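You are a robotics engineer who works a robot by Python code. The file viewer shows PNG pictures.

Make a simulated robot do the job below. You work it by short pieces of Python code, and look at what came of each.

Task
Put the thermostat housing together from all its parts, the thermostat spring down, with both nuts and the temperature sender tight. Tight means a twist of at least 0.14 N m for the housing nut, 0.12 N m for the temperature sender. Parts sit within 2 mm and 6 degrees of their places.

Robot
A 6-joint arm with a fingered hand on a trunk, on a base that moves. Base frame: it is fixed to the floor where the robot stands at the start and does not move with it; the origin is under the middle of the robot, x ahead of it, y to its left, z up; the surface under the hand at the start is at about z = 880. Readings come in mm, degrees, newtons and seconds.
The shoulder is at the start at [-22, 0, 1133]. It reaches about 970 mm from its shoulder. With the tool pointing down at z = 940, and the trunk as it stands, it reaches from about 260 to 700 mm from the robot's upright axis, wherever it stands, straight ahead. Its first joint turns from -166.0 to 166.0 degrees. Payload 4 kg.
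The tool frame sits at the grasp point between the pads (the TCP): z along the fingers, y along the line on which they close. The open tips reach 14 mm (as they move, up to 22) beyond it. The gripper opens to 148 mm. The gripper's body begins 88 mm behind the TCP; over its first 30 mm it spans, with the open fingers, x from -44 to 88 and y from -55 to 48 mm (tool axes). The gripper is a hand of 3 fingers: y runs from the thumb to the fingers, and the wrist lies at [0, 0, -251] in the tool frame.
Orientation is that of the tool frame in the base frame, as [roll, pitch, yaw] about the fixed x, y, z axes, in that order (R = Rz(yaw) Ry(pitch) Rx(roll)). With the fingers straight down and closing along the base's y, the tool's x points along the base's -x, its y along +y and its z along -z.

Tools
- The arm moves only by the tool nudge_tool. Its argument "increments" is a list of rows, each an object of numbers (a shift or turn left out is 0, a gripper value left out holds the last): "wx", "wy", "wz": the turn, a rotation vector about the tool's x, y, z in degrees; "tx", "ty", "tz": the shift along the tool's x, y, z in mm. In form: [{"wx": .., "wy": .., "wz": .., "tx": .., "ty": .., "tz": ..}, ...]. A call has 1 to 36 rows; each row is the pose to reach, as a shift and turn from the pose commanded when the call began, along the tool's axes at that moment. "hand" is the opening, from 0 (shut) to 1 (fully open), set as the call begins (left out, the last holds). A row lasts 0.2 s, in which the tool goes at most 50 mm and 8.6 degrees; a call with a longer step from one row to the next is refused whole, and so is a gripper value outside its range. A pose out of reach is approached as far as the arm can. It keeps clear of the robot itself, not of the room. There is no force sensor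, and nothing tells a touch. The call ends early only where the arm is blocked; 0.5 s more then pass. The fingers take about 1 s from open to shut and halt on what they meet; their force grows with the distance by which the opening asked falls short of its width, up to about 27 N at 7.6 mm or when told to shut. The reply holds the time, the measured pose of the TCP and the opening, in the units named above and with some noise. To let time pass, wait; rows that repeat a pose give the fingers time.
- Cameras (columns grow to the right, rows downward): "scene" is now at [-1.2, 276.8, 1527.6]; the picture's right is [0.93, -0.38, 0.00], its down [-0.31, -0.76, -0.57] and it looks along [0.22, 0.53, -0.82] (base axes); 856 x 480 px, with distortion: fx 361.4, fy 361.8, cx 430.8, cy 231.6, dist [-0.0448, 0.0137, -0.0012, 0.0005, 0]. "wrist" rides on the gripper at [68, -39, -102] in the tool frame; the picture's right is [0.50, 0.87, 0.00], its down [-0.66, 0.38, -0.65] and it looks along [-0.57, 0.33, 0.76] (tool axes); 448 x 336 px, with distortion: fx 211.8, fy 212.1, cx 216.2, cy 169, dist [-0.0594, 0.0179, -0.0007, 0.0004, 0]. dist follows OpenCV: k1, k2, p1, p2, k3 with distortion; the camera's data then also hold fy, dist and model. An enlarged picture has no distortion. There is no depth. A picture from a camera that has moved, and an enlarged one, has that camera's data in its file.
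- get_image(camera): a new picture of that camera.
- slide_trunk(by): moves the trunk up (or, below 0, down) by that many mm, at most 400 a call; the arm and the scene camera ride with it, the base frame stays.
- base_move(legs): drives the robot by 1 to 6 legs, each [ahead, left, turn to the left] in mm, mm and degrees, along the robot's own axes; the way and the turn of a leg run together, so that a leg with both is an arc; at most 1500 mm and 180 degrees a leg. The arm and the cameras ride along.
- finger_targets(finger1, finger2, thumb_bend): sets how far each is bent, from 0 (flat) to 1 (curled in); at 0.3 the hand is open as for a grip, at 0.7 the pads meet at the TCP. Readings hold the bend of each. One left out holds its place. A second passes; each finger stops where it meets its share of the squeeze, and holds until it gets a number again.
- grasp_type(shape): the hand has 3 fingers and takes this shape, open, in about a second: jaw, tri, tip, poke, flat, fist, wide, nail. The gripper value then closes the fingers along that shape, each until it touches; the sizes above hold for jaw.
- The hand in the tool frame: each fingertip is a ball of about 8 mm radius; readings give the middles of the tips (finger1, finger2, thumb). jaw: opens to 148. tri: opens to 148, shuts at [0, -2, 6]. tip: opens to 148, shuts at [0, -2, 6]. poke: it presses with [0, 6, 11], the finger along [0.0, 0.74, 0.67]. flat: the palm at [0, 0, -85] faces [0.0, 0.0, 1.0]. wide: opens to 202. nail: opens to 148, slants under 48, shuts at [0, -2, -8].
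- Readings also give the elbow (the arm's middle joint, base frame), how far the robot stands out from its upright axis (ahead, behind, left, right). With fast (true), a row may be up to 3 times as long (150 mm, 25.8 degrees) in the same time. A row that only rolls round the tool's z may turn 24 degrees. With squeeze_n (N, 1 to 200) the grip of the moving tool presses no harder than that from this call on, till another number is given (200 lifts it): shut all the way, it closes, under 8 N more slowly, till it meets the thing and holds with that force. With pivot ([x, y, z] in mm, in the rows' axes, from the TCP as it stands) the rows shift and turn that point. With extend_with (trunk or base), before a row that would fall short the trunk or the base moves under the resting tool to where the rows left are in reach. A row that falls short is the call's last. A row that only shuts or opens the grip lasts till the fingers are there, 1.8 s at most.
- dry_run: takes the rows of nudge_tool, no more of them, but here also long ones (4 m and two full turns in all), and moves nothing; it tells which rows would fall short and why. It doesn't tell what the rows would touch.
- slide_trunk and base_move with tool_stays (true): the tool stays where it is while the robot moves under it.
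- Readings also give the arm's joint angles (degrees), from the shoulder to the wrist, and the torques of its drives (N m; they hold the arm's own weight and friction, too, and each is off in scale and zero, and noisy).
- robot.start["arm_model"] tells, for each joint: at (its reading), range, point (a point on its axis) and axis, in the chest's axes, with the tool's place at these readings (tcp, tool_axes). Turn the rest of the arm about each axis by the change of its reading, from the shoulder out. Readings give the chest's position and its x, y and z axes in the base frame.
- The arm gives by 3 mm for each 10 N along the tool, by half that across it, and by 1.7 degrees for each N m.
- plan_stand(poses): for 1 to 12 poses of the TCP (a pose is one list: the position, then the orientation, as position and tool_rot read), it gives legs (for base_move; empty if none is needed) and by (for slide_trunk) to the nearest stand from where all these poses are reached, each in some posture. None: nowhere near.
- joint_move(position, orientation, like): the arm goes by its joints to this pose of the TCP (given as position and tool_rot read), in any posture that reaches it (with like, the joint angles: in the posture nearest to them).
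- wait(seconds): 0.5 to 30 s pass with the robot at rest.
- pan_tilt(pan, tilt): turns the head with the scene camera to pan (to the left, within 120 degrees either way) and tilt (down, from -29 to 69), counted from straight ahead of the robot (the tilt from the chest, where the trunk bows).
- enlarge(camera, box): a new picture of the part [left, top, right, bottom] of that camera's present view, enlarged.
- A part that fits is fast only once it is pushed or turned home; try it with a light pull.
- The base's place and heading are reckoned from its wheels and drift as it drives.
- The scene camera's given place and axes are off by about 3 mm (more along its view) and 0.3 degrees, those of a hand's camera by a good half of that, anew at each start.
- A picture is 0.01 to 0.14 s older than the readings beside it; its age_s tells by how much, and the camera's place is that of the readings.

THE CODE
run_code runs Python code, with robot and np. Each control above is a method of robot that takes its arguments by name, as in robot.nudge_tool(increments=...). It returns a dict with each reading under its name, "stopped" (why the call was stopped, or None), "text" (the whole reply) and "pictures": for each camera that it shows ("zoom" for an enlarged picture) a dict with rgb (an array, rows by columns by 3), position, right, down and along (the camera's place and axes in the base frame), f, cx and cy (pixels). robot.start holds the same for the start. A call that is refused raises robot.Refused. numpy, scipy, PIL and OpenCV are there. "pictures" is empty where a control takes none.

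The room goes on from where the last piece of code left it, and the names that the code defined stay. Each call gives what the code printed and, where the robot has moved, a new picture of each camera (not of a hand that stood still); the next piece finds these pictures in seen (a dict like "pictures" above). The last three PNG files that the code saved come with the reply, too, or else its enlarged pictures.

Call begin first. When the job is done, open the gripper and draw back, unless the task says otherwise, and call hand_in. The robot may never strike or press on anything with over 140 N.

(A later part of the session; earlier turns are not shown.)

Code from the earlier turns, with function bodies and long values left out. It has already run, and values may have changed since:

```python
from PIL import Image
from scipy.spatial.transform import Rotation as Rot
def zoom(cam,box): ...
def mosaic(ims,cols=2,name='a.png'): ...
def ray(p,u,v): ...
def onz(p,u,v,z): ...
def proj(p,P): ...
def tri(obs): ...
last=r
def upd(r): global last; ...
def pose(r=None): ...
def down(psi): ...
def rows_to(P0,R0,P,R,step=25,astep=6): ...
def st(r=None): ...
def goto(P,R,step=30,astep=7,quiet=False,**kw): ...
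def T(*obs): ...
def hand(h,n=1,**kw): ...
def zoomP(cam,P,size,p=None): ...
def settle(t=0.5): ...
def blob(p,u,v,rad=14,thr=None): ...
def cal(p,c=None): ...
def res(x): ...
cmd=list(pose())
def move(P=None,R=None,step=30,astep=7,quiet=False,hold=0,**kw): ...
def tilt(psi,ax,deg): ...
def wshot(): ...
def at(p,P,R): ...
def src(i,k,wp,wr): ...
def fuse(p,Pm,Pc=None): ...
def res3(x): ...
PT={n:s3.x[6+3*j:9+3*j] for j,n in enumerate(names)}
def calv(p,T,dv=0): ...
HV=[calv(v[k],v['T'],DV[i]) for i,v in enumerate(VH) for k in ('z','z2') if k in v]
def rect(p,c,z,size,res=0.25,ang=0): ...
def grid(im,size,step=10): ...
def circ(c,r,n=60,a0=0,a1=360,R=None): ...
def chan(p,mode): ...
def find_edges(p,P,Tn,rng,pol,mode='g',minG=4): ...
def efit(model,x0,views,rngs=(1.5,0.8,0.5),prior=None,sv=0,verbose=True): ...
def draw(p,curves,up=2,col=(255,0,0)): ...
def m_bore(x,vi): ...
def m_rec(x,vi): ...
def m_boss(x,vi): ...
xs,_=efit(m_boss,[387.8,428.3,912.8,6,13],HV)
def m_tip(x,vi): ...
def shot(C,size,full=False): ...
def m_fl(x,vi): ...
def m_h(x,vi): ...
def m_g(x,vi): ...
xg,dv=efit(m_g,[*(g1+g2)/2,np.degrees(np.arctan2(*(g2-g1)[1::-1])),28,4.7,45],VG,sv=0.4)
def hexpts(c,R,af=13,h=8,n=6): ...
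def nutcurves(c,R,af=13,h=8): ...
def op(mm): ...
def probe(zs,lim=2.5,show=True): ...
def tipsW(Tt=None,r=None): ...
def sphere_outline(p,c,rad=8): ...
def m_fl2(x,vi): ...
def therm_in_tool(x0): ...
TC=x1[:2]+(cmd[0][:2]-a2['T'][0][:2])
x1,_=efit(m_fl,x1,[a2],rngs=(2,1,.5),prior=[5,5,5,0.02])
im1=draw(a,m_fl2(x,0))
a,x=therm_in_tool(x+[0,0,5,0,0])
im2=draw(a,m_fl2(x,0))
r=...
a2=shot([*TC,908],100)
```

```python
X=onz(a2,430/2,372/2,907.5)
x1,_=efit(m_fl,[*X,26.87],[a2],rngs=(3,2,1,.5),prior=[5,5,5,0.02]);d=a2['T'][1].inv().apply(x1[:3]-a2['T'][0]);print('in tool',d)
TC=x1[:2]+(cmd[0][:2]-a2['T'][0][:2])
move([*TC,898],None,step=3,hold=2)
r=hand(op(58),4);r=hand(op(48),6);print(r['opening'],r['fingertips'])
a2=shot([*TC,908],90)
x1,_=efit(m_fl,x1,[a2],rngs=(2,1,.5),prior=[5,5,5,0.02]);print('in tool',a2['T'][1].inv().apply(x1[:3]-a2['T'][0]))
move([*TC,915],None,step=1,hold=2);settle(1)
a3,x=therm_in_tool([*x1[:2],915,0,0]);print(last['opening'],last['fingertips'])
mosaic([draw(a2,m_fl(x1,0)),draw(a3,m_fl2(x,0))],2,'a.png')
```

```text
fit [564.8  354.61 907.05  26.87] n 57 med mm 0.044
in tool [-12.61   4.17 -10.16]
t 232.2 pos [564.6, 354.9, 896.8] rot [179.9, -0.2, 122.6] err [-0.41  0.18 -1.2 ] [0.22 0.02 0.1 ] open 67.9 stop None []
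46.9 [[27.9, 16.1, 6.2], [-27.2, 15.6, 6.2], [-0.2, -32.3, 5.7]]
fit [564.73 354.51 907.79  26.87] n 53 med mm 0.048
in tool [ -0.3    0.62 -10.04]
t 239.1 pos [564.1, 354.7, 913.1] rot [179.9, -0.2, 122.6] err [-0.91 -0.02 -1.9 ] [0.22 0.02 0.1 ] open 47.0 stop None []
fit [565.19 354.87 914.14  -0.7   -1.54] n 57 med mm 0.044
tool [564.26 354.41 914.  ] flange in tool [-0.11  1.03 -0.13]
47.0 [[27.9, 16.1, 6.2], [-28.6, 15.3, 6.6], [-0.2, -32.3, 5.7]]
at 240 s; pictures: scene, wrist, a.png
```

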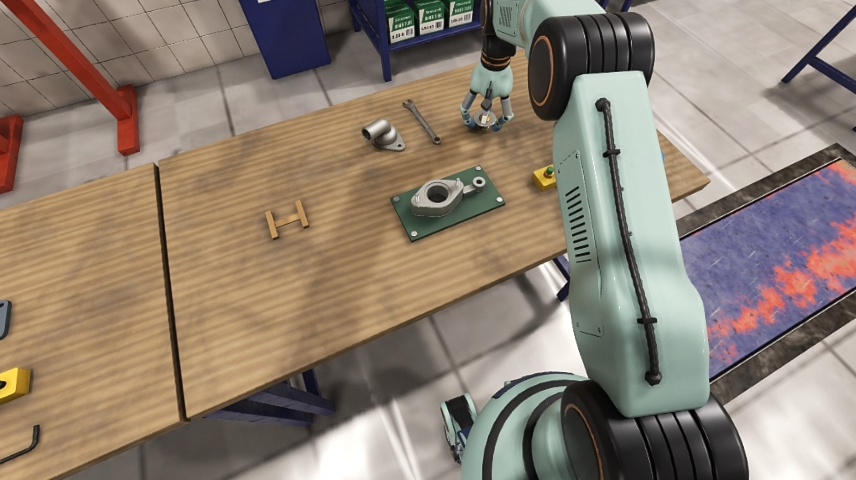

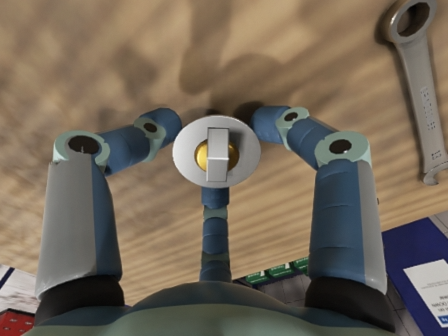

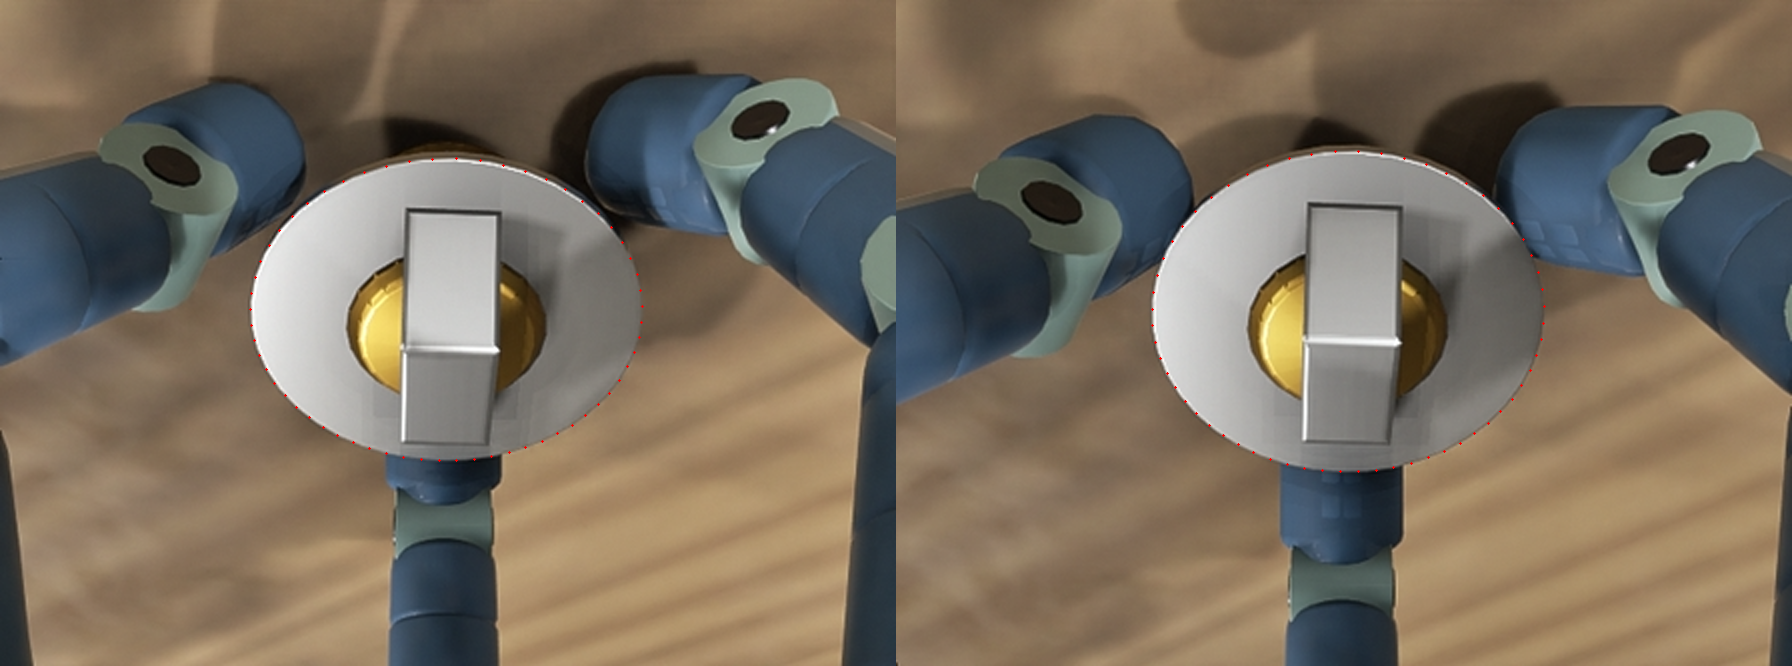

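```python
HC=np.array([370.47,524.75]);HA=100.3
EU=np.array([np.cos(np.radians(HA)),np.sin(np.radians(HA)),0]);EV=np.array([EU[1],-EU[0],0]) # EV points away from robot
SB=np.array([*HC,950.6])+45*EU;SA=np.array([*HC,950.6])-45*EU;print(SA,SB)
def Rz(a): return Rot.from_euler('z',a,degrees=True)
BOLT={}
for n in ['bFL','bNL','bNR','bFR']:
    best=None
    for a0 in (0,15,30,45):
        def mb(x,vi): h=hexpts(x[:3],Rz(x[3]),x[4],n=4);return [(h[0],h[1],-1,'g')]
        x,_=efit(mb,[*PT[n],a0,10],HV[::2],rngs=(1,0.6),verbose=False)
        sc=0
        for p in HV[::2]:
            P,Tn,pol,mode=mb(x,0)[0];e,nr,ok,s_=find_edges(p,P,Tn,0.6,pol,mode);sc+=((np.abs(((proj(p,P)-e)*nr).sum(1)/s_)<0.15)&ok).sum()
        if best is None or sc>best[0]: best=(sc,x)
    BOLT[n]=best[1];print(n,best)
def edge_line(A,B,n=10):
    A=np.array(A,float);B=np.array(B,float);t=np.linspace(0,1,n)[:,None];return A+(B-A)*t,np.tile((B-A)/np.linalg.norm(B-A),(n,1))
def flange_lines(c,ang,d=35):
    out=[]
    for na in (60,120,240,300):
        n=Rz(ang+na).apply([1,0,0]);t=Rz(ang+na).apply([0,1,0]);s=-1 if na in (60,240) else 1
        A=np.array(c)+n*d+t*s*4;B=np.array(c)+n*d+t*s*36
        out.append(edge_line(A,B) if s>0 else edge_line(B,A))
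    return out
def mo(x,vi): return [(*l,-1,'g') for l in flange_lines([*HC,x[0]],x[1],x[2])]
xfl,_=efit(mo,[929,HA,35],HV,rngs=(1,0.6))
def house_curves(which='all'):
    c=[(hexpts(b[:3],Rz(b[3]),b[4],n=4)[0],hexpts(b[:3],Rz(b[3]),b[4],n=4)[1],-1,'g') for b in BOLT.values()]
    if 'nb' not in which: c+=[(*circ(xs[:3],xs[3],24),1,'g')]
    c+=[(*circ(xs[:3],xs[4],40),-1,'g')]
    if 'ns' not in which: c+=[(*circ(SA,2.95,16),-1,'g'),(*circ(SB,2.95,16),-1,'g')]
    if 'nf' not in which: c+=mo(xfl,0)
    return c
def locate(p,which='all',rngs=(2.5,1.2,0.6),verbose=True):
    cs=house_curves(which)
    x,_=efit(lambda x,vi:[(P-x,Tn,pol,m) for P,Tn,pol,m in cs],[0,0,0],[p],rngs=rngs,prior=[1.5]*3,verbose=verbose)
    return x
def shifted(p,dv):
    q=dict(p);q['position']=p['position']+dv;q['T']=(p['T'][0]+dv,p['T'][1]);return q
move([*TC,1000],None,step=5)
move([*HC,1000],down(160.3),step=9,astep=2,hold=2);settle()
a=shot([*HC,940],170)
dv=locate(a);a=shifted(a,dv);print('true tool',a['T'][0],'cmd',cmd[0])
x,_=efit(m_fl2,[*a['T'][0],0,0],[a],rngs=(2,1,.5),prior=[5]*5)
Image.fromarray(draw(a,house_curves()+m_fl2(x,0))).save('a.png')
```

```text
[378.52 480.48 950.6 ] [362.42 569.02 950.6 ]
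bFL (np.int64(123), array([403.39, 605.57, 893.7 ,  39.07,  11.13]))
bNL (np.int64(112), array([311.32, 588.89, 893.54,  41.4 ,  11.12]))
bNR (np.int64(115), array([346.36, 394.86, 893.38,  37.88,  11.27]))
bFR (np.int64(102), array([438.49, 411.49, 893.49,  41.06,  11.29]))
fit [929.44 100.29  34.89] n 683 med mm 0.135
t 244.1 pos [563.9, 355.2, 999.0] rot [179.9, -0.2, 122.6] err [-1.11  0.48 -1.  ] [0.22 0.02 0.1 ] open 47.0 stop None []
t 250.8 pos [370.2, 525.2, 1000.6] rot [-179.9, 0.1, 160.2] err [-0.27  0.45  0.6 ] [-0.13 -0.06 -0.1 ] open 48.4 stop None []
fit [-0.01  0.51 -0.51] n 126 med mm 0.088
true tool [370.11 524.83 999.5 ] cmd [ 370.47  524.75 1000.  ]
fit [370.91 525.24 999.64   3.55  -3.44] n 53 med mm 0.141
at 251 s; pictures: scene, wrist, a.png
```

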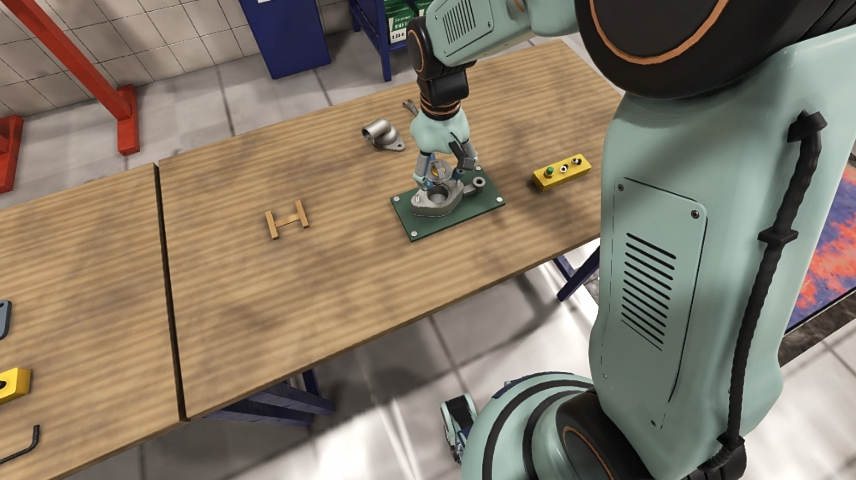

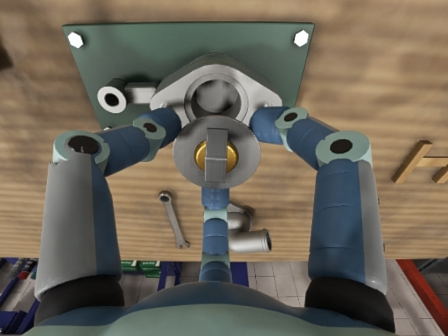

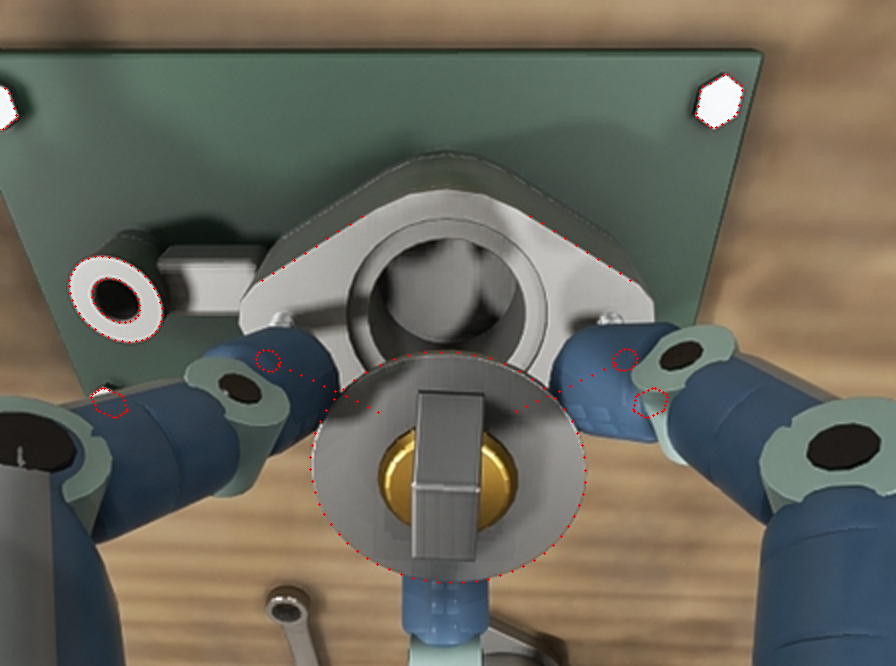

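```python
move([*HC,965],None,step=5)
move([*HC,947],None,step=3,hold=2);settle()
a=shot([*HC,930],150)
dv=locate(a);a=shifted(a,dv);print('true tool',a['T'][0],'cmd',cmd[0])
z=calv(zoomP('wrist',[*HC,940],90,a['full']),a['T'])
x,_=efit(m_fl2,[*a['T'][0],0,0],[z],rngs=(2,1,.5),prior=[5]*5)
mosaic([draw(a,house_curves()+m_fl2(x,0)),draw(z,m_fl2(x,0))],2,'a.png');print(last['fingertips'],last['joint torques'])
```

```text
t 253.1 pos [369.6, 524.4, 963.5] rot [-179.9, 0.1, 160.2] err [-0.87 -0.35 -1.5 ] [-0.13 -0.06 -0.1 ] open 45.9 stop None []
t 254.8 pos [369.8, 524.9, 947.2] rot [-179.9, 0.1, 160.2] err [-0.67  0.15  0.2 ] [-0.13 -0.06 -0.1 ] open 47.6 stop None []
fit [-0.12 -0.35  0.19] n 116 med mm 0.085
true tool [370.18 524.44 947.27] cmd [370.47 524.75 947.  ]
fit [370.04 522.38 947.67   4.72   0.85] n 16 med mm 0.073
[[27.9, 16.0, 5.3], [-28.6, 15.3, 6.6], [0.0, -31.6, 6.4]] [0.13, -15.95, 0.05, -4.47, -0.06, -0.01, -0.01]
at 255 s; pictures: scene, wrist, a.png
```

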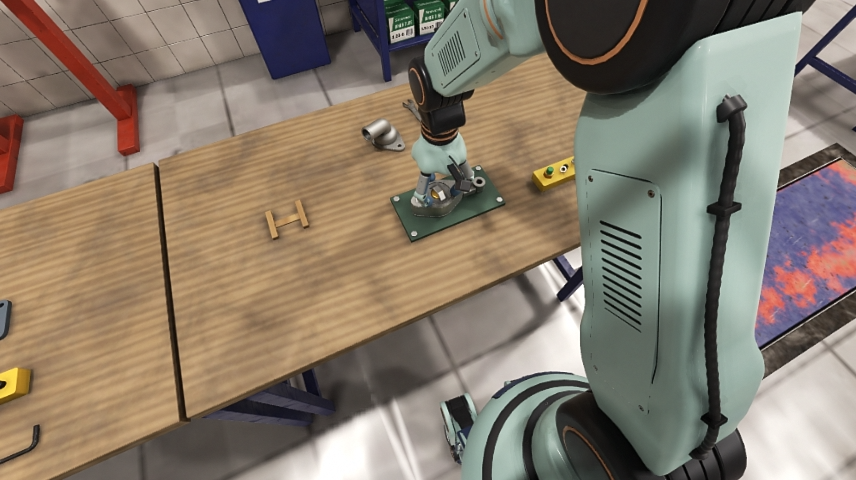

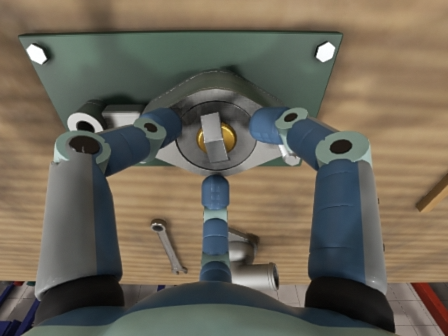

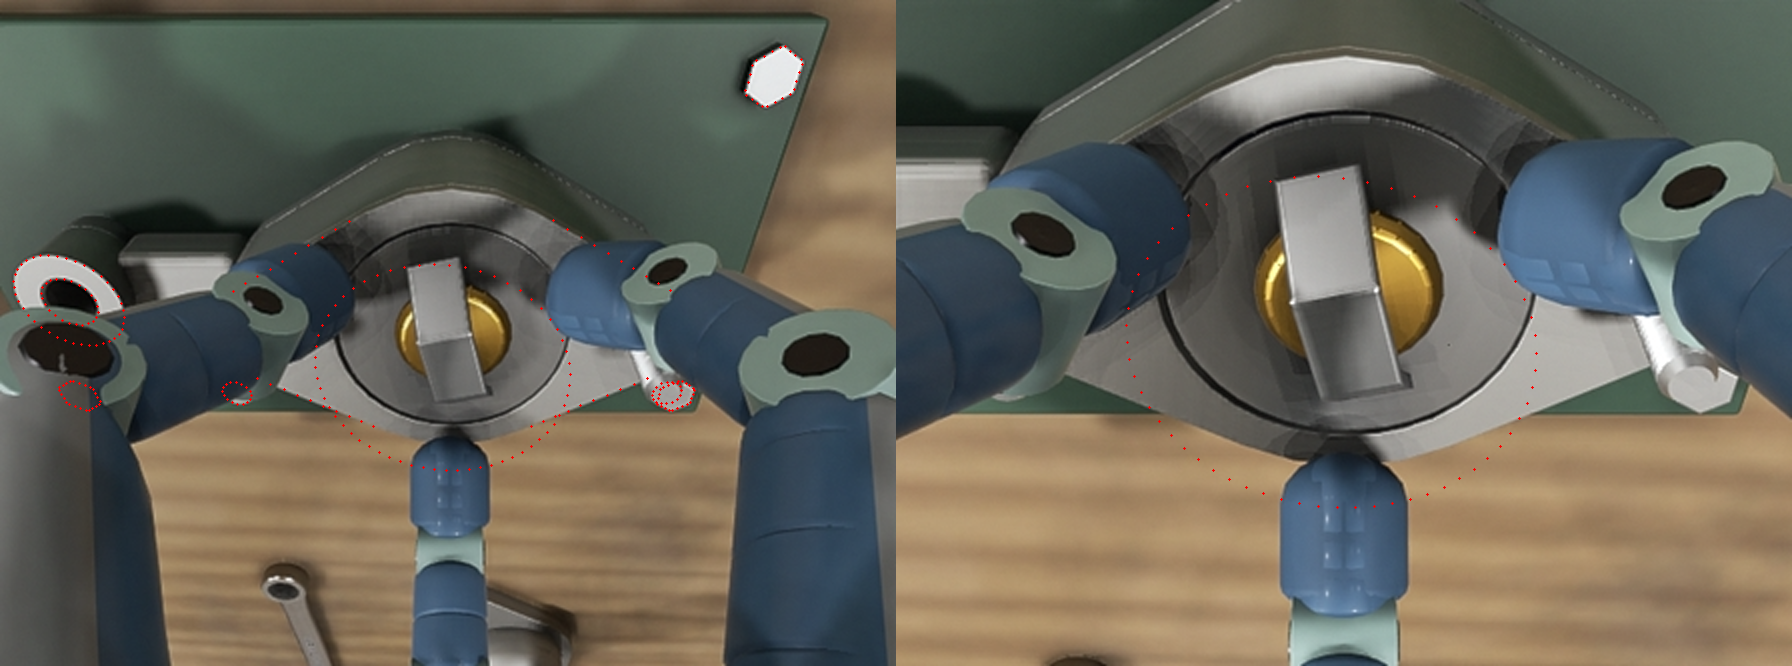

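```python
move([*HC,975],None,step=10);move([*HC,985],None,hand=1,hold=3)
VS=[]
for psi in (160,70,-20):
    move([*HC,985],down(psi));settle()
    a=shot([*HC,925],170);dv=locate(a);z=calv(zoomP('wrist',[*HC,930],80,a['full']),a['T']);VS.append(shifted(z,dv))
def m_fl3(x,vi): return [(*circ(x[:3],26.87,R=Rot.from_rotvec([x[3],x[4],0],degrees=True)),-1,'g')]
x,_=efit(m_fl3,[*HC,928.5,0,0],VS,rngs=(1.2,0.7,.5))
mosaic([draw(z,m_fl3(x,0)) for z in VS],2,'a.png')
```

```text
t 256.3 pos [368.7, 523.6, 975.1] rot [-179.9, 0.2, 160.2] err [-1.77 -1.15  0.1 ] [-0.16 -0.15 -0.1 ] open 47.6 stop None []
t 257.6 pos [369.8, 524.0, 984.9] rot [-179.9, 0.1, 160.2] err [-0.67 -0.75 -0.1 ] [-0.13 -0.06 -0.1 ] open 146.2 stop None []
t 257.9 pos [369.8, 524.0, 984.9] rot [-179.9, 0.1, 160.2] err [-0.67 -0.75 -0.1 ] [-0.13 -0.06  0.2 ] open 147.1 stop None []
fit [-0.66 -0.07  0.04] n 203 med mm 0.12
t 261.4 pos [370.2, 524.9, 984.8] rot [179.9, -0.5, 69.9] err [-0.27  0.15 -0.2 ] [ 0.44 -0.27 -0.1 ] open 147.1 stop None []
fit [-0.13 -0.23  0.33] n 179 med mm 0.111
t 264.8 pos [370.2, 524.7, 984.7] rot [-179.8, 0.0, -20.1] err [-0.27 -0.05 -0.3 ] [ 0.19 -0.07 -0.1 ] open 147.1 stop None []
fit [-0.07  0.06  0.28] n 192 med mm 0.093
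fit [370.28 525.1  929.14   0.19  -0.05] n 180 med mm 0.058
at 265 s; pictures: scene, wrist, a.png
```

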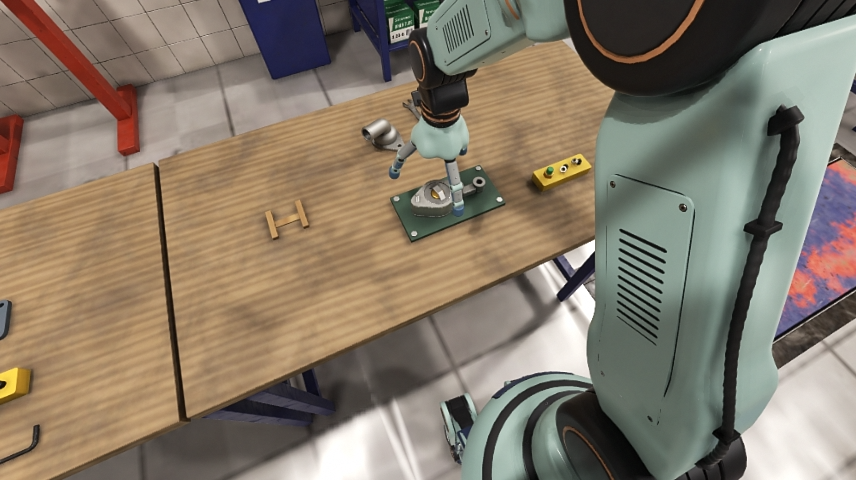

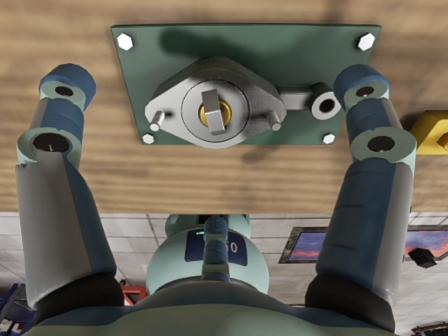

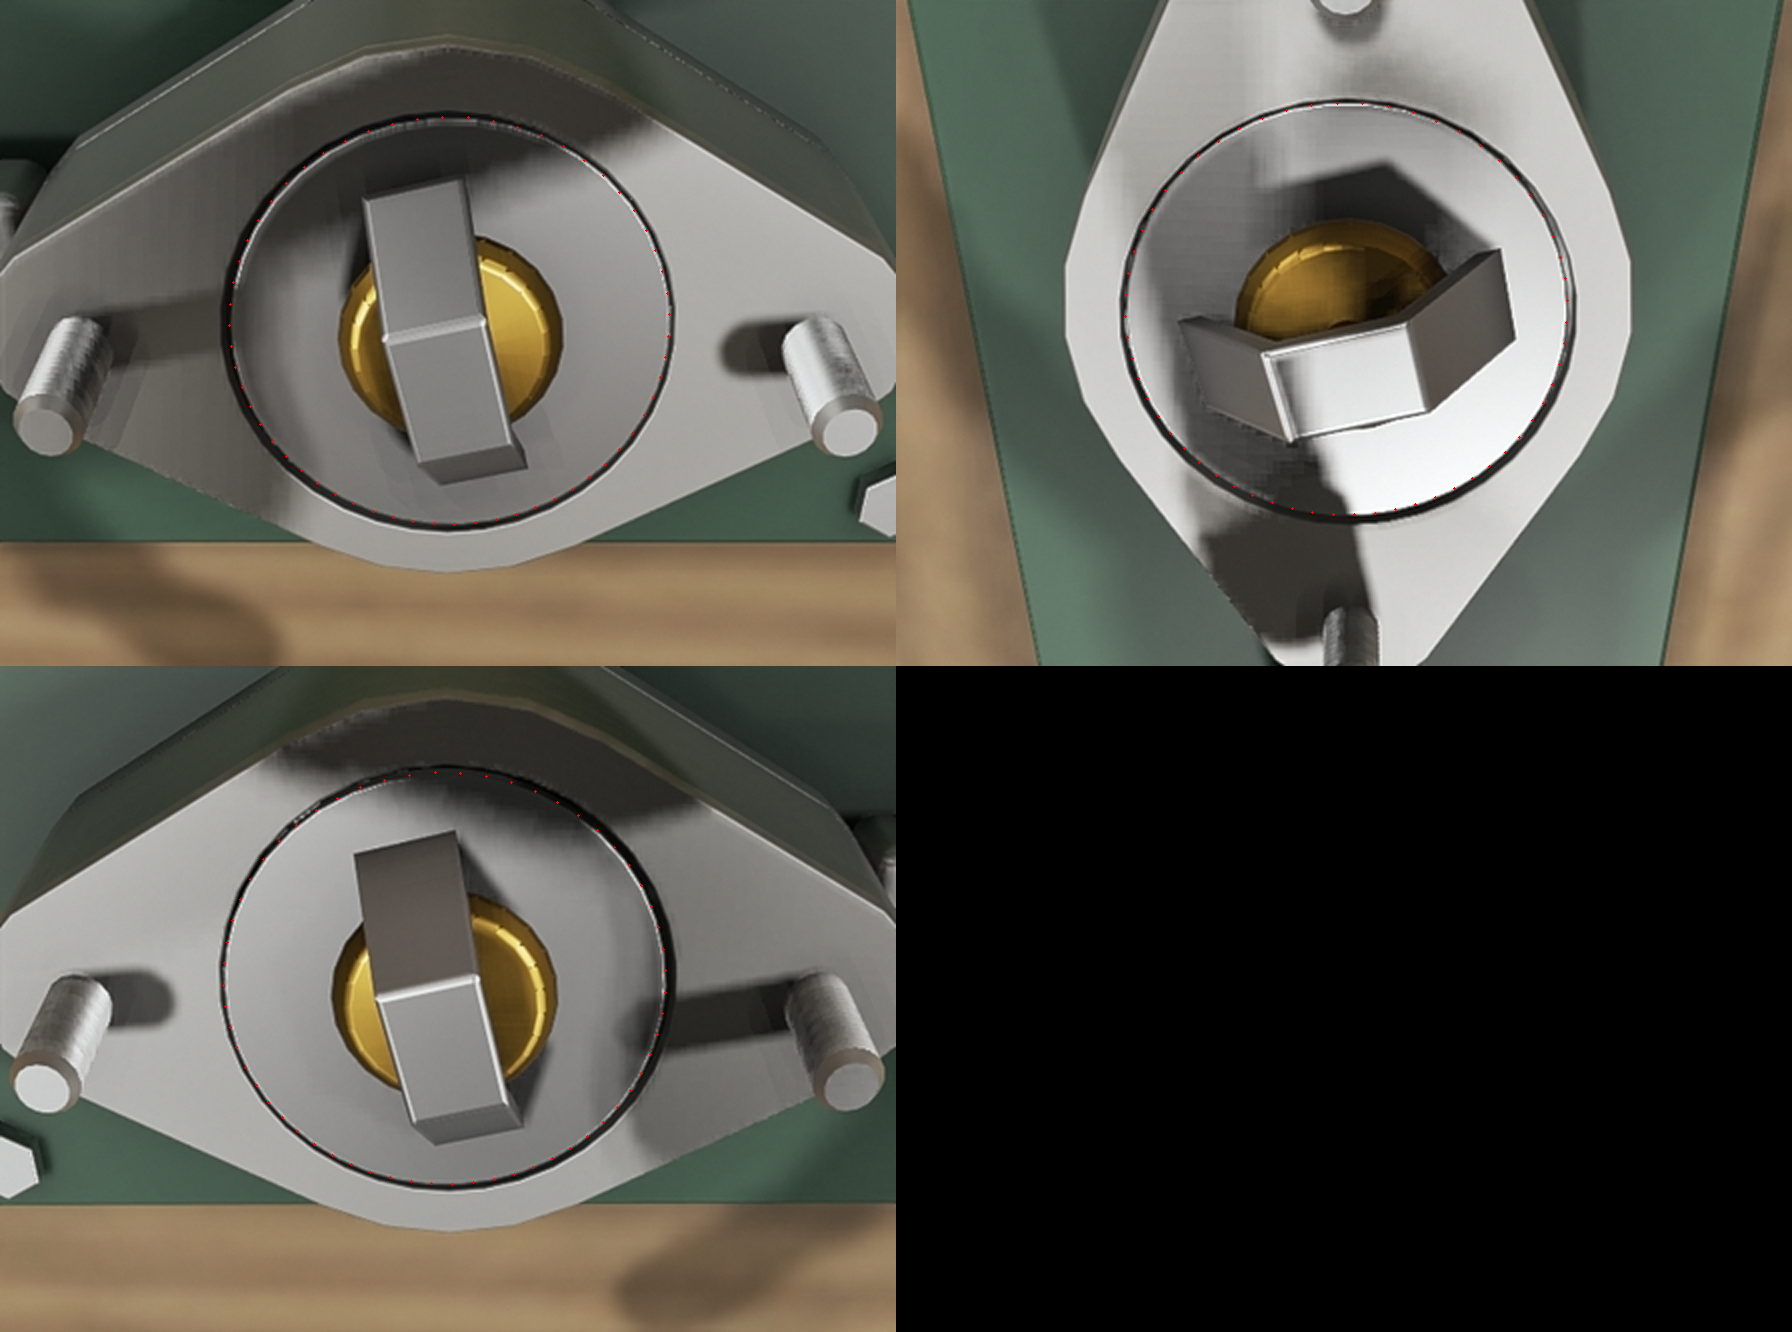

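```python
GA=xg[3];GE=Rz(GA).apply([1,0,0]);GP=xg[:3]+42*GE;print(GP)
move([400,300,1000],down(40));move([*GP[:2],960],down(GA+90))
r=upd(robot.grasp_type(shape='nail'));r=hand(op(39),8,squeeze_n=5);print(r['opening'],r['fingertips'])
move([*GP[:2],890],None,step=12,hold=2);settle()
def gasket_curves(c,R):
    e=R.apply([1,0,0])
    out=[(*circ(c,28.04,60,R=R),1,'b'),(*circ(c+e*45,4.5,24,R=R),1,'b'),(*circ(c-e*45,4.5,24,R=R),1,'b')]
    for P,Tn in flange_lines([0,0,0],0,34.8): out.append((R.apply(P)+c,R.apply(Tn),-1,'b'))
    return out
def m_g2(x,vi): return gasket_curves(x[:3],Rot.from_euler('xyz',[x[4],x[5],x[3]],degrees=True))
a=shot(xg[:3]+10*GE,150)
x,_=efit(m_g2,[*xg[:4],0,0],[a],rngs=(2,1,.5),prior=[3,3,3,3,.1,.1])
print('pinch centre in tool',a['T'][1].inv().apply(x[:3]+42*Rz(x[3]).apply([1,0,0])-a['T'][0]),a['T'][0])
Image.fromarray(draw(a,m_g2(x,0))).save('a.png')
```

```text
[423.5   80.44 880.19]
t 267.5 pos [401.3, 299.9, 997.9] rot [-179.5, -0.2, 40.3] err [ 1.3 -0.1 -2.1] [0.51 0.17 0.3 ] open 147.1 stop None []
t 269.5 pos [424.0, 80.3, 959.2] rot [-179.9, -0.3, 77.3] err [ 0.5  -0.14 -0.8 ] [ 0.31  0.03 -0.14] open 147.1 stop None []
39.6 [[23.6, 14.4, -7.6], [-24.2, 13.8, -7.8], [0.2, -27.6, -7.1]]
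t 276.2 pos [424.2, 79.7, 888.4] rot [-179.8, -0.2, 77.7] err [ 0.7  -0.74 -1.6 ] [0.24 0.15 0.26] open 39.6 stop None []
fit [383.86  90.95 879.69 -12.01  -0.     0.  ] n 2 med mm 0.004
pinch centre in tool [2.   1.02 9.99] [423.54  80.42 889.68]
at 277 s; pictures: scene, wrist, a.png
```

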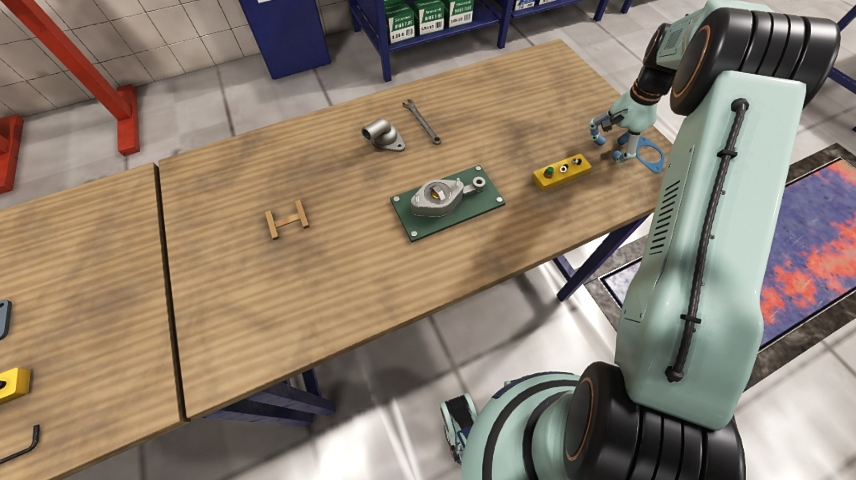

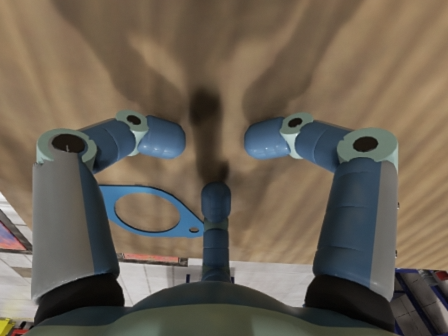

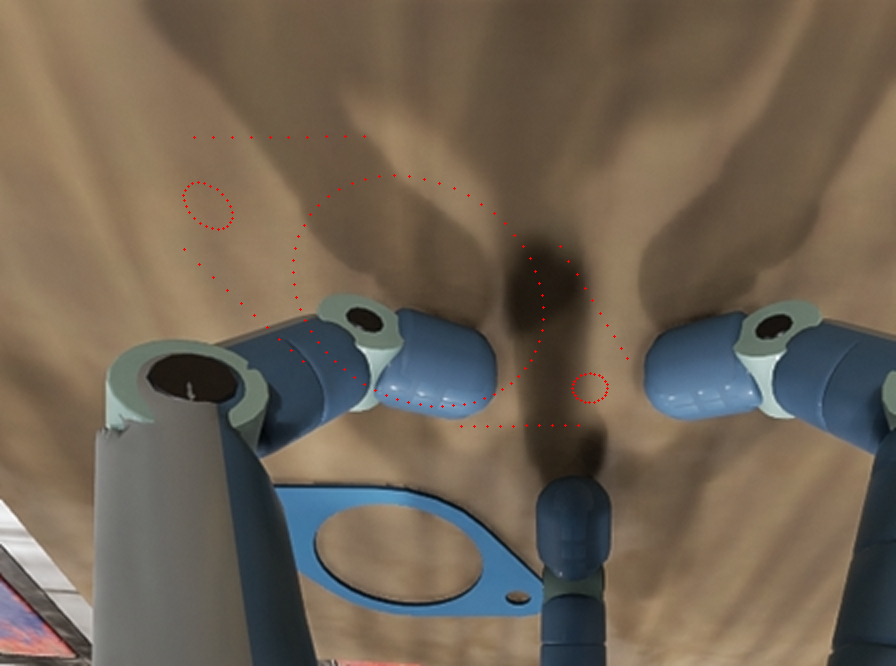

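```python
X=onz(a['full'],147,212,880.5);print(X,onz(a['full'],194,230,880.5))
move([*GP[:2],980],None,step=20)
r=upd(robot.grasp_type(shape='jaw'))
VG=[]
for psi in (60,-30,150):
    move([X[0],X[1],980],down(psi));settle();VG.append(shot([*X[:2],881],150))
mosaic([v['rgb'] for v in VG],3,'a.png')
```

```text
[387.9   -1.62 880.5 ] [432.77 -15.51 880.5 ]
t 278.1 pos [422.8, 80.5, 978.3] rot [-179.9, -0.2, 77.7] err [-0.7   0.06 -1.7 ] [0.22 0.05 0.26] open 39.6 stop None []
t 280.1 pos [388.9, -1.0, 979.9] rot [-179.7, -0.1, 60.0] err [ 1.    0.62 -0.1 ] [0.24 0.21 0.  ] open 147.8 stop None []
t 283.5 pos [389.0, -1.3, 979.6] rot [180.0, 0.0, -30.1] err [ 1.1   0.32 -0.4 ] [-0.   0.  -0.1] open 147.8 stop None []
t 287.1 pos [386.8, -1.8, 979.6] rot [-180.0, 0.3, -128.5] err [-1.1  -0.18 -0.4 ] [ 0.06 -0.32 81.5 ] open 147.8 stop None ['out of reach, approached as far as the arm can: row 15 (row 15: joint 6 at its end (1 is at the shoulder); short by 1.0 mm and 5.0 degrees)']
at 288 s; pictures: scene, wrist, a.png
```

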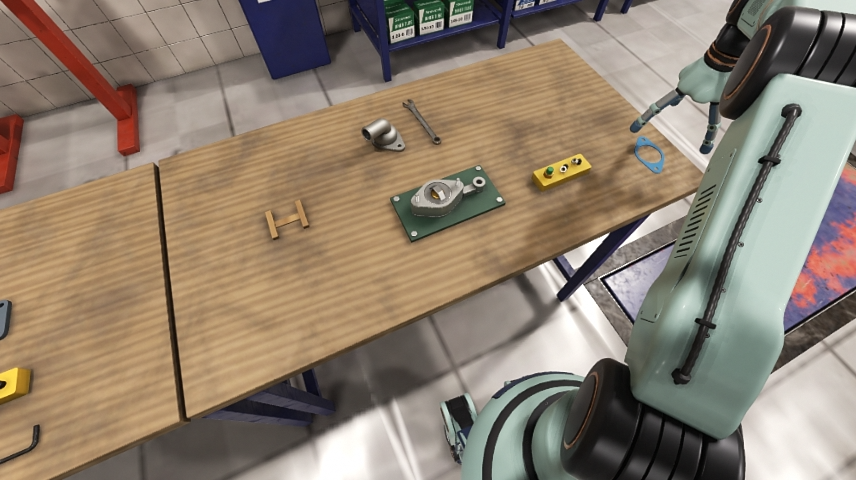

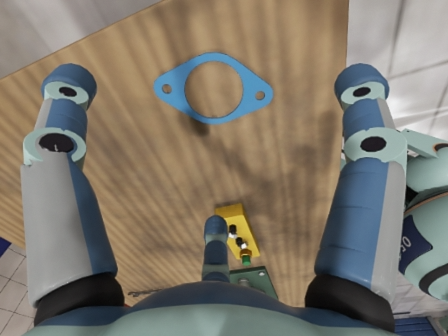

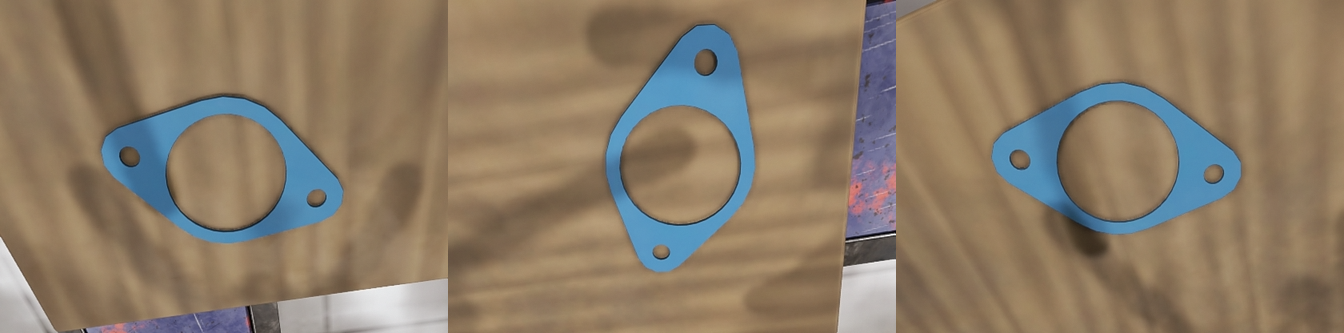

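```python
def yaw_now():
    j=last['joint angles'];g=-j[0]+90-j[6]
    x=cmd[1].apply([1,0,0]);p=np.degrees(np.arctan2(x[1],x[0]));return p+360*np.round((g-p)/360)
def go(P=None,psi=None,**kw):
    P0=cmd[0].copy();P=P0 if P is None else np.array(P,float);p0=yaw_now();psi=p0 if psi is None else psi
    n=int(max(1,np.ceil(abs(psi-p0)/170)))
    for k in range(1,n+1):
        kk=dict(kw)
        if k<n: kk['quiet']=True;kk['hold']=0
        r=move(P0+(P-P0)*k/n,down(p0+(psi-p0)*k/n),**kk)
    return r
def resync(): cmd[0],cmd[1]=pose()
resync();print(yaw_now())
g1=T((VG[0],129,156),(VG[1],661-448,252),(VG[2],1213-896,173));g2=T((VG[0],316,198),(VG[1],705-448,62),(VG[2],1019-896,159))
xg,dv=efit(m_g,[*(g1+g2)/2,np.degrees(np.arctan2(*(g2-g1)[1::-1])),28,4.7,45],VG,sv=0.4);print(dv)
GA=xg[3];GE=Rz(GA).apply([1,0,0]);GP=xg[:3]+42*GE;print(GP)
go([*GP[:2],960],0);go([*GP[:2],950],GA+90);go([*GP[:2],940]);go([*GP[:2],930])
```

```text
-128.4
[345.04   4.95 881.81] [0.32 0.44 0.32]
[432.63 -14.62 882.45] [0.15 0.19 0.14]
fit [388.89  -4.71 881.97 -12.65  27.91   4.43  44.77] n 324 med mm 0.058
[[-0.1  -0.22 -0.22]
 [ 0.16  0.27  0.02]
 [-0.07 -0.05  0.21]]
[429.87 -13.91 881.97]
t 291.9 pos [429.4, -13.5, 959.3] rot [-180.0, -0.1, -0.1] err [-0.47  0.41 -0.7 ] [-0.  -0.1 -0.1] open 147.8 stop None []
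t 294.7 pos [429.7, -14.9, 949.8] rot [-179.9, -0.2, 77.4] err [-0.17 -0.99 -0.2 ] [0.22 0.05 0.05] open 147.8 stop None []
t 295.3 pos [429.2, -14.1, 939.0] rot [-179.9, -0.1, 77.3] err [-0.67 -0.19 -1.  ] [ 0.12  0.08 -0.05] open 147.8 stop None []
t 295.9 pos [430.6, -15.8, 928.6] rot [-179.8, -0.2, 77.3] err [ 0.73 -1.89 -1.4 ] [ 0.24  0.15 -0.05] open 147.8 stop None []
at 296 s; pictures: scene, wrist
```

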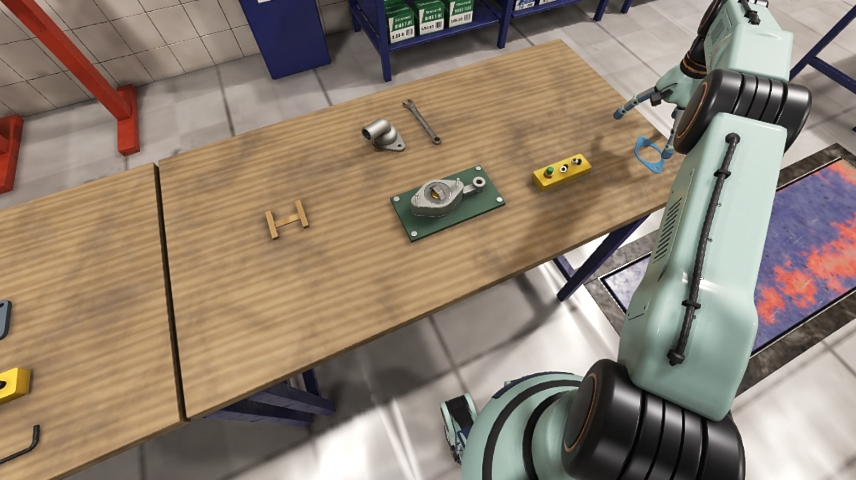

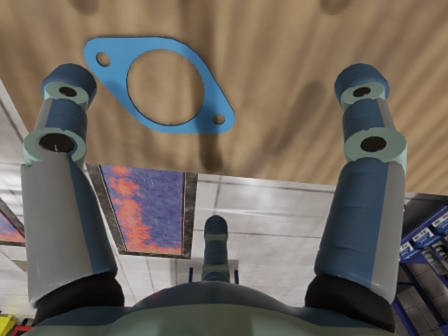

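```python
print(robot.dry_run(increments=[dict(tz=53)])['text'])
r=upd(robot.grasp_type(shape='nail'));r=hand(op(39),8,squeeze_n=5);print(r['opening'],r['fingertips'])
go([*GP[:2],888],step=12,hold=2);settle()
a=shot(xg[:3]+10*GE,150)
x,_=efit(m_g2,[*xg[:4],0,0],[a],rngs=(2,1,.5),prior=[3,3,3,3,.1,.1])
print('pinch centre in tool',a['T'][1].inv().apply(x[:3]+42*Rz(x[3]).apply([1,0,0])-a['T'][0]),a['T'][0])
Image.fromarray(draw(a,m_g2(x,0))).save('a.png')
```

```text
every row is in reach
fingertips at the last pose, as now bent (base frame): [[486.0, 46.0, 870.0], [454.0, -92.0, 870.0], [350.0, 4.0, 870.0]]
39.5 [[24.5, 12.5, -8.7], [-23.0, 13.7, -8.4], [-0.4, -27.8, -7.7]]
t 302.2 pos [429.6, -14.8, 886.1] rot [-179.9, -0.1, 77.3] err [-0.27 -0.89 -1.9 ] [ 0.12  0.08 -0.05] open 39.5 stop None []
fit [388.9   -4.74 880.07 -12.83  -0.03  -0.02] n 112 med mm 0.098
pinch centre in tool [0.42 0.17 6.83] [429.59 -14.46 886.9 ]
at 303 s; pictures: scene, wrist, a.png
```

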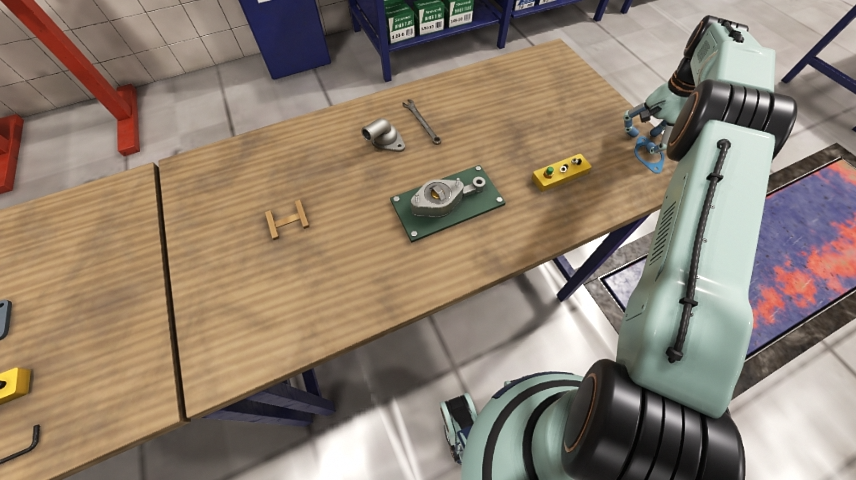

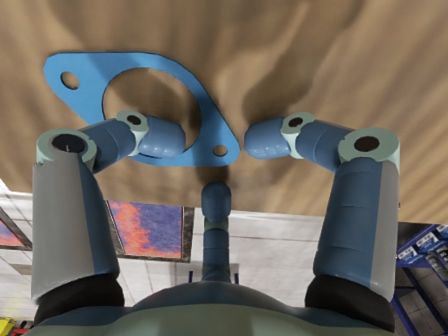

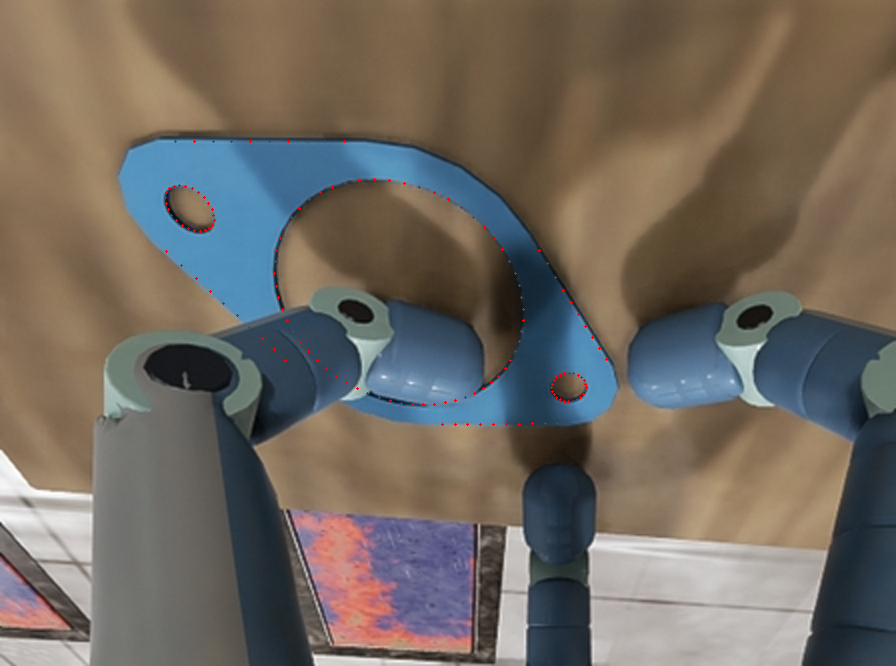

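```python
o=probe(np.arange(885,876,-0.8),lim=1.6)
r=hand(0,10,squeeze_n=5);print(r['opening'],r['fingertips'],r['joint torques'])
r=settle(1);print(r['opening'],r['fingertips'],r['joint torques'])
a=shot(xg[:3]+10*GE,150)
x,_=efit(m_g2,x,[a],rngs=(2,1,.5),prior=[3,3,3,3,3,3])
z=calv(zoomP('wrist',GP,60,a['full']),a['T'])
mosaic([draw(a,m_g2(x,0)),draw(z,[])],2,'a.png')
```

```text
885.0 [431.6, -14.8, 883.8] -1.2 [-25.13  -6.58   0.02   0.01] [-8.7 -8.4 -7.7] 39.5
884.2 [430.8, -15.4, 884.1] -0.1 [-25.02  -6.27  -0.1   -0.03] [-8.7 -8.4 -7.7] 39.5
883.4 [430.8, -15.4, 884.2] 0.8 [-25.1   -6.37  -0.03  -0.02] [-8.7 -8.4 -7.7] 39.5
882.6 [429.5, -15.0, 881.7] -0.9 [-24.76  -6.58   0.04   0.01] [-8.7 -8.4 -7.7] 39.5
881.8 [429.1, -14.0, 880.6] -1.2 [-24.85  -6.26  -0.06  -0.03] [-8.7 -8.4 -7.7] 39.5
881.0 [429.1, -14.0, 880.7] -0.3 [-25.03  -6.37   0.02  -0.01] [-8.7 -8.4 -7.7] 39.5
880.2 [429.3, -13.0, 879.6] -0.6 [-24.19  -6.48   0.01   0.  ] [-8.7 -8.4 -7.7] 39.5
879.4 [429.2, -13.0, 879.3] -0.1 [-23.99  -5.26  -0.1   -0.02] [-8.4 -9.2 -8.6] 39.5
878.6 [429.5, -13.0, 879.3] 0.7 [-22.04  -4.68   0.23   0.01] [-8.4 -8.3 -8.6] 39.1
23.1 [[16.3, 9.8, -7.5], [-17.4, 9.3, -8.4], [0.4, -19.9, -7.8]] [2.74, -22.32, -0.09, -4.84, -0.13, 0.21, -0.01]
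23.1 [[16.3, 9.8, -7.5], [-17.4, 9.3, -8.4], [0.4, -19.9, -7.8]] [2.57, -22.42, 0.03, -4.86, -0.12, 0.21, -0.04]
fit [387.85  -4.29 879.8  -12.85  -0.71  -0.15] n 117 med mm 0.088
at 311 s; pictures: scene, wrist, a.png
```

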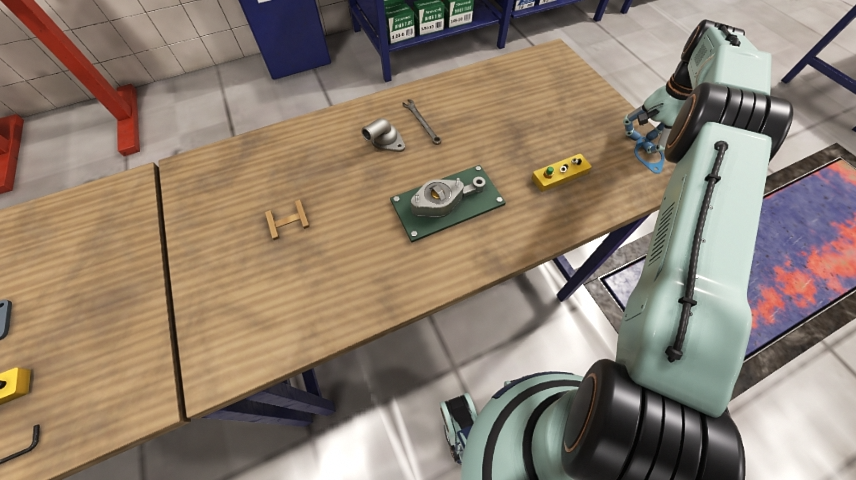

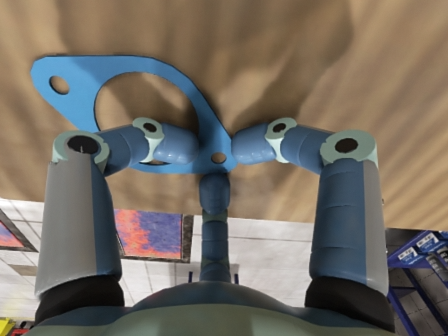

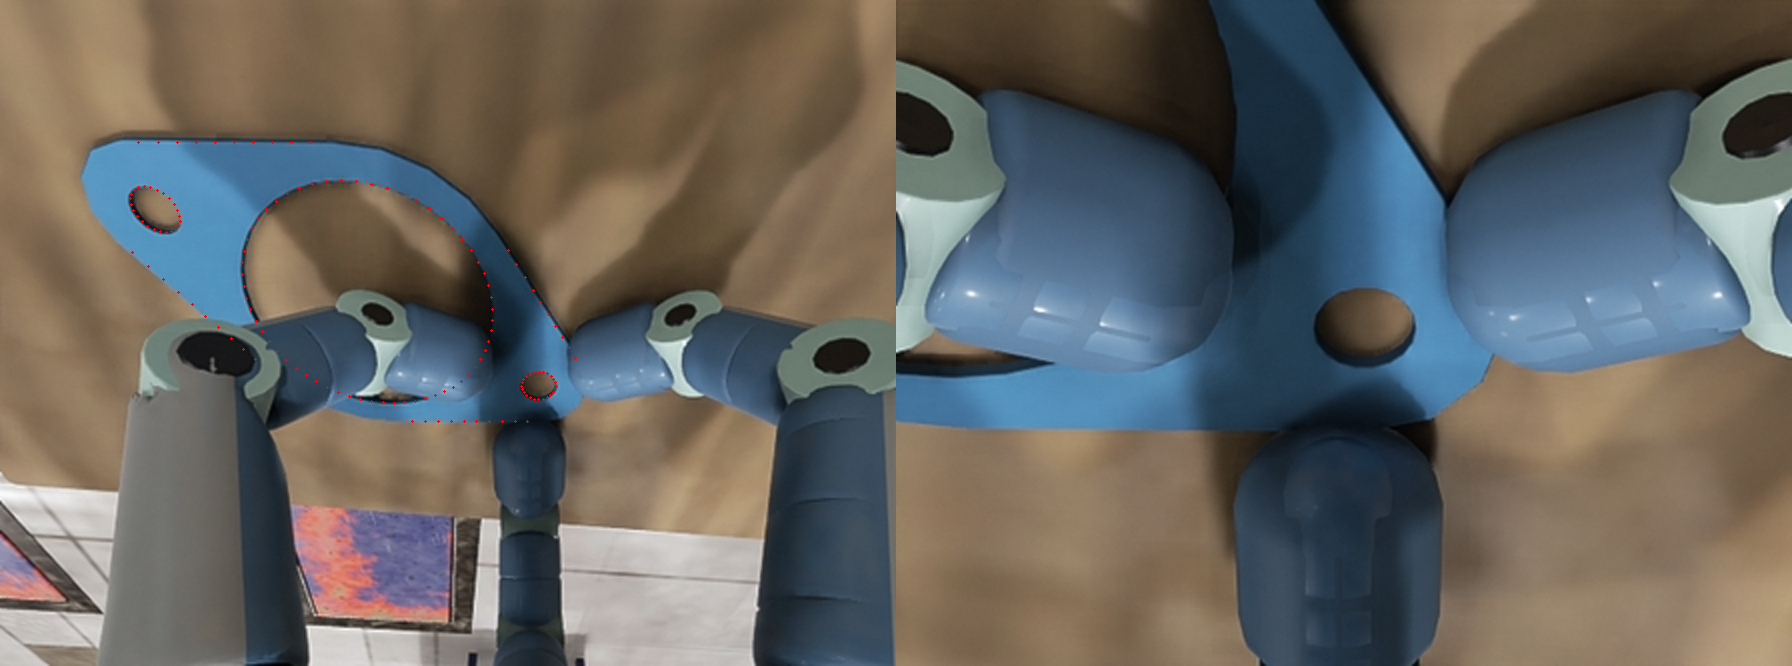

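```python
go([*GP[:2],895],step=8,hold=2);settle();print(last['opening'],last['fingertips'])
a=shot(xg[:3]+10*GE+[0,0,8],150)
x2,_=efit(m_g2,x+[0,0,14,0,0,0],[a],rngs=(3,2,1,.5),prior=[3,3,3,3,5,5])
b=zoomP('scene',xg[:3],130)
mosaic([draw(a,m_g2(x2,0)),b['rgb']],2,'a.png')
```

```text
t 311.9 pos [429.1, -13.6, 893.8] rot [-179.9, -0.1, 77.3] err [-0.77  0.31 -1.2 ] [ 0.12  0.08 -0.05] open 23.2 stop None []
23.2 [[16.3, 9.8, -7.5], [-16.3, 8.6, -8.3], [0.4, -19.9, -7.8]]
fit [388.01  -4.52 895.27 -12.71  -1.24   0.  ] n 108 med mm 0.128
at 312 s; pictures: scene, wrist, a.png
```

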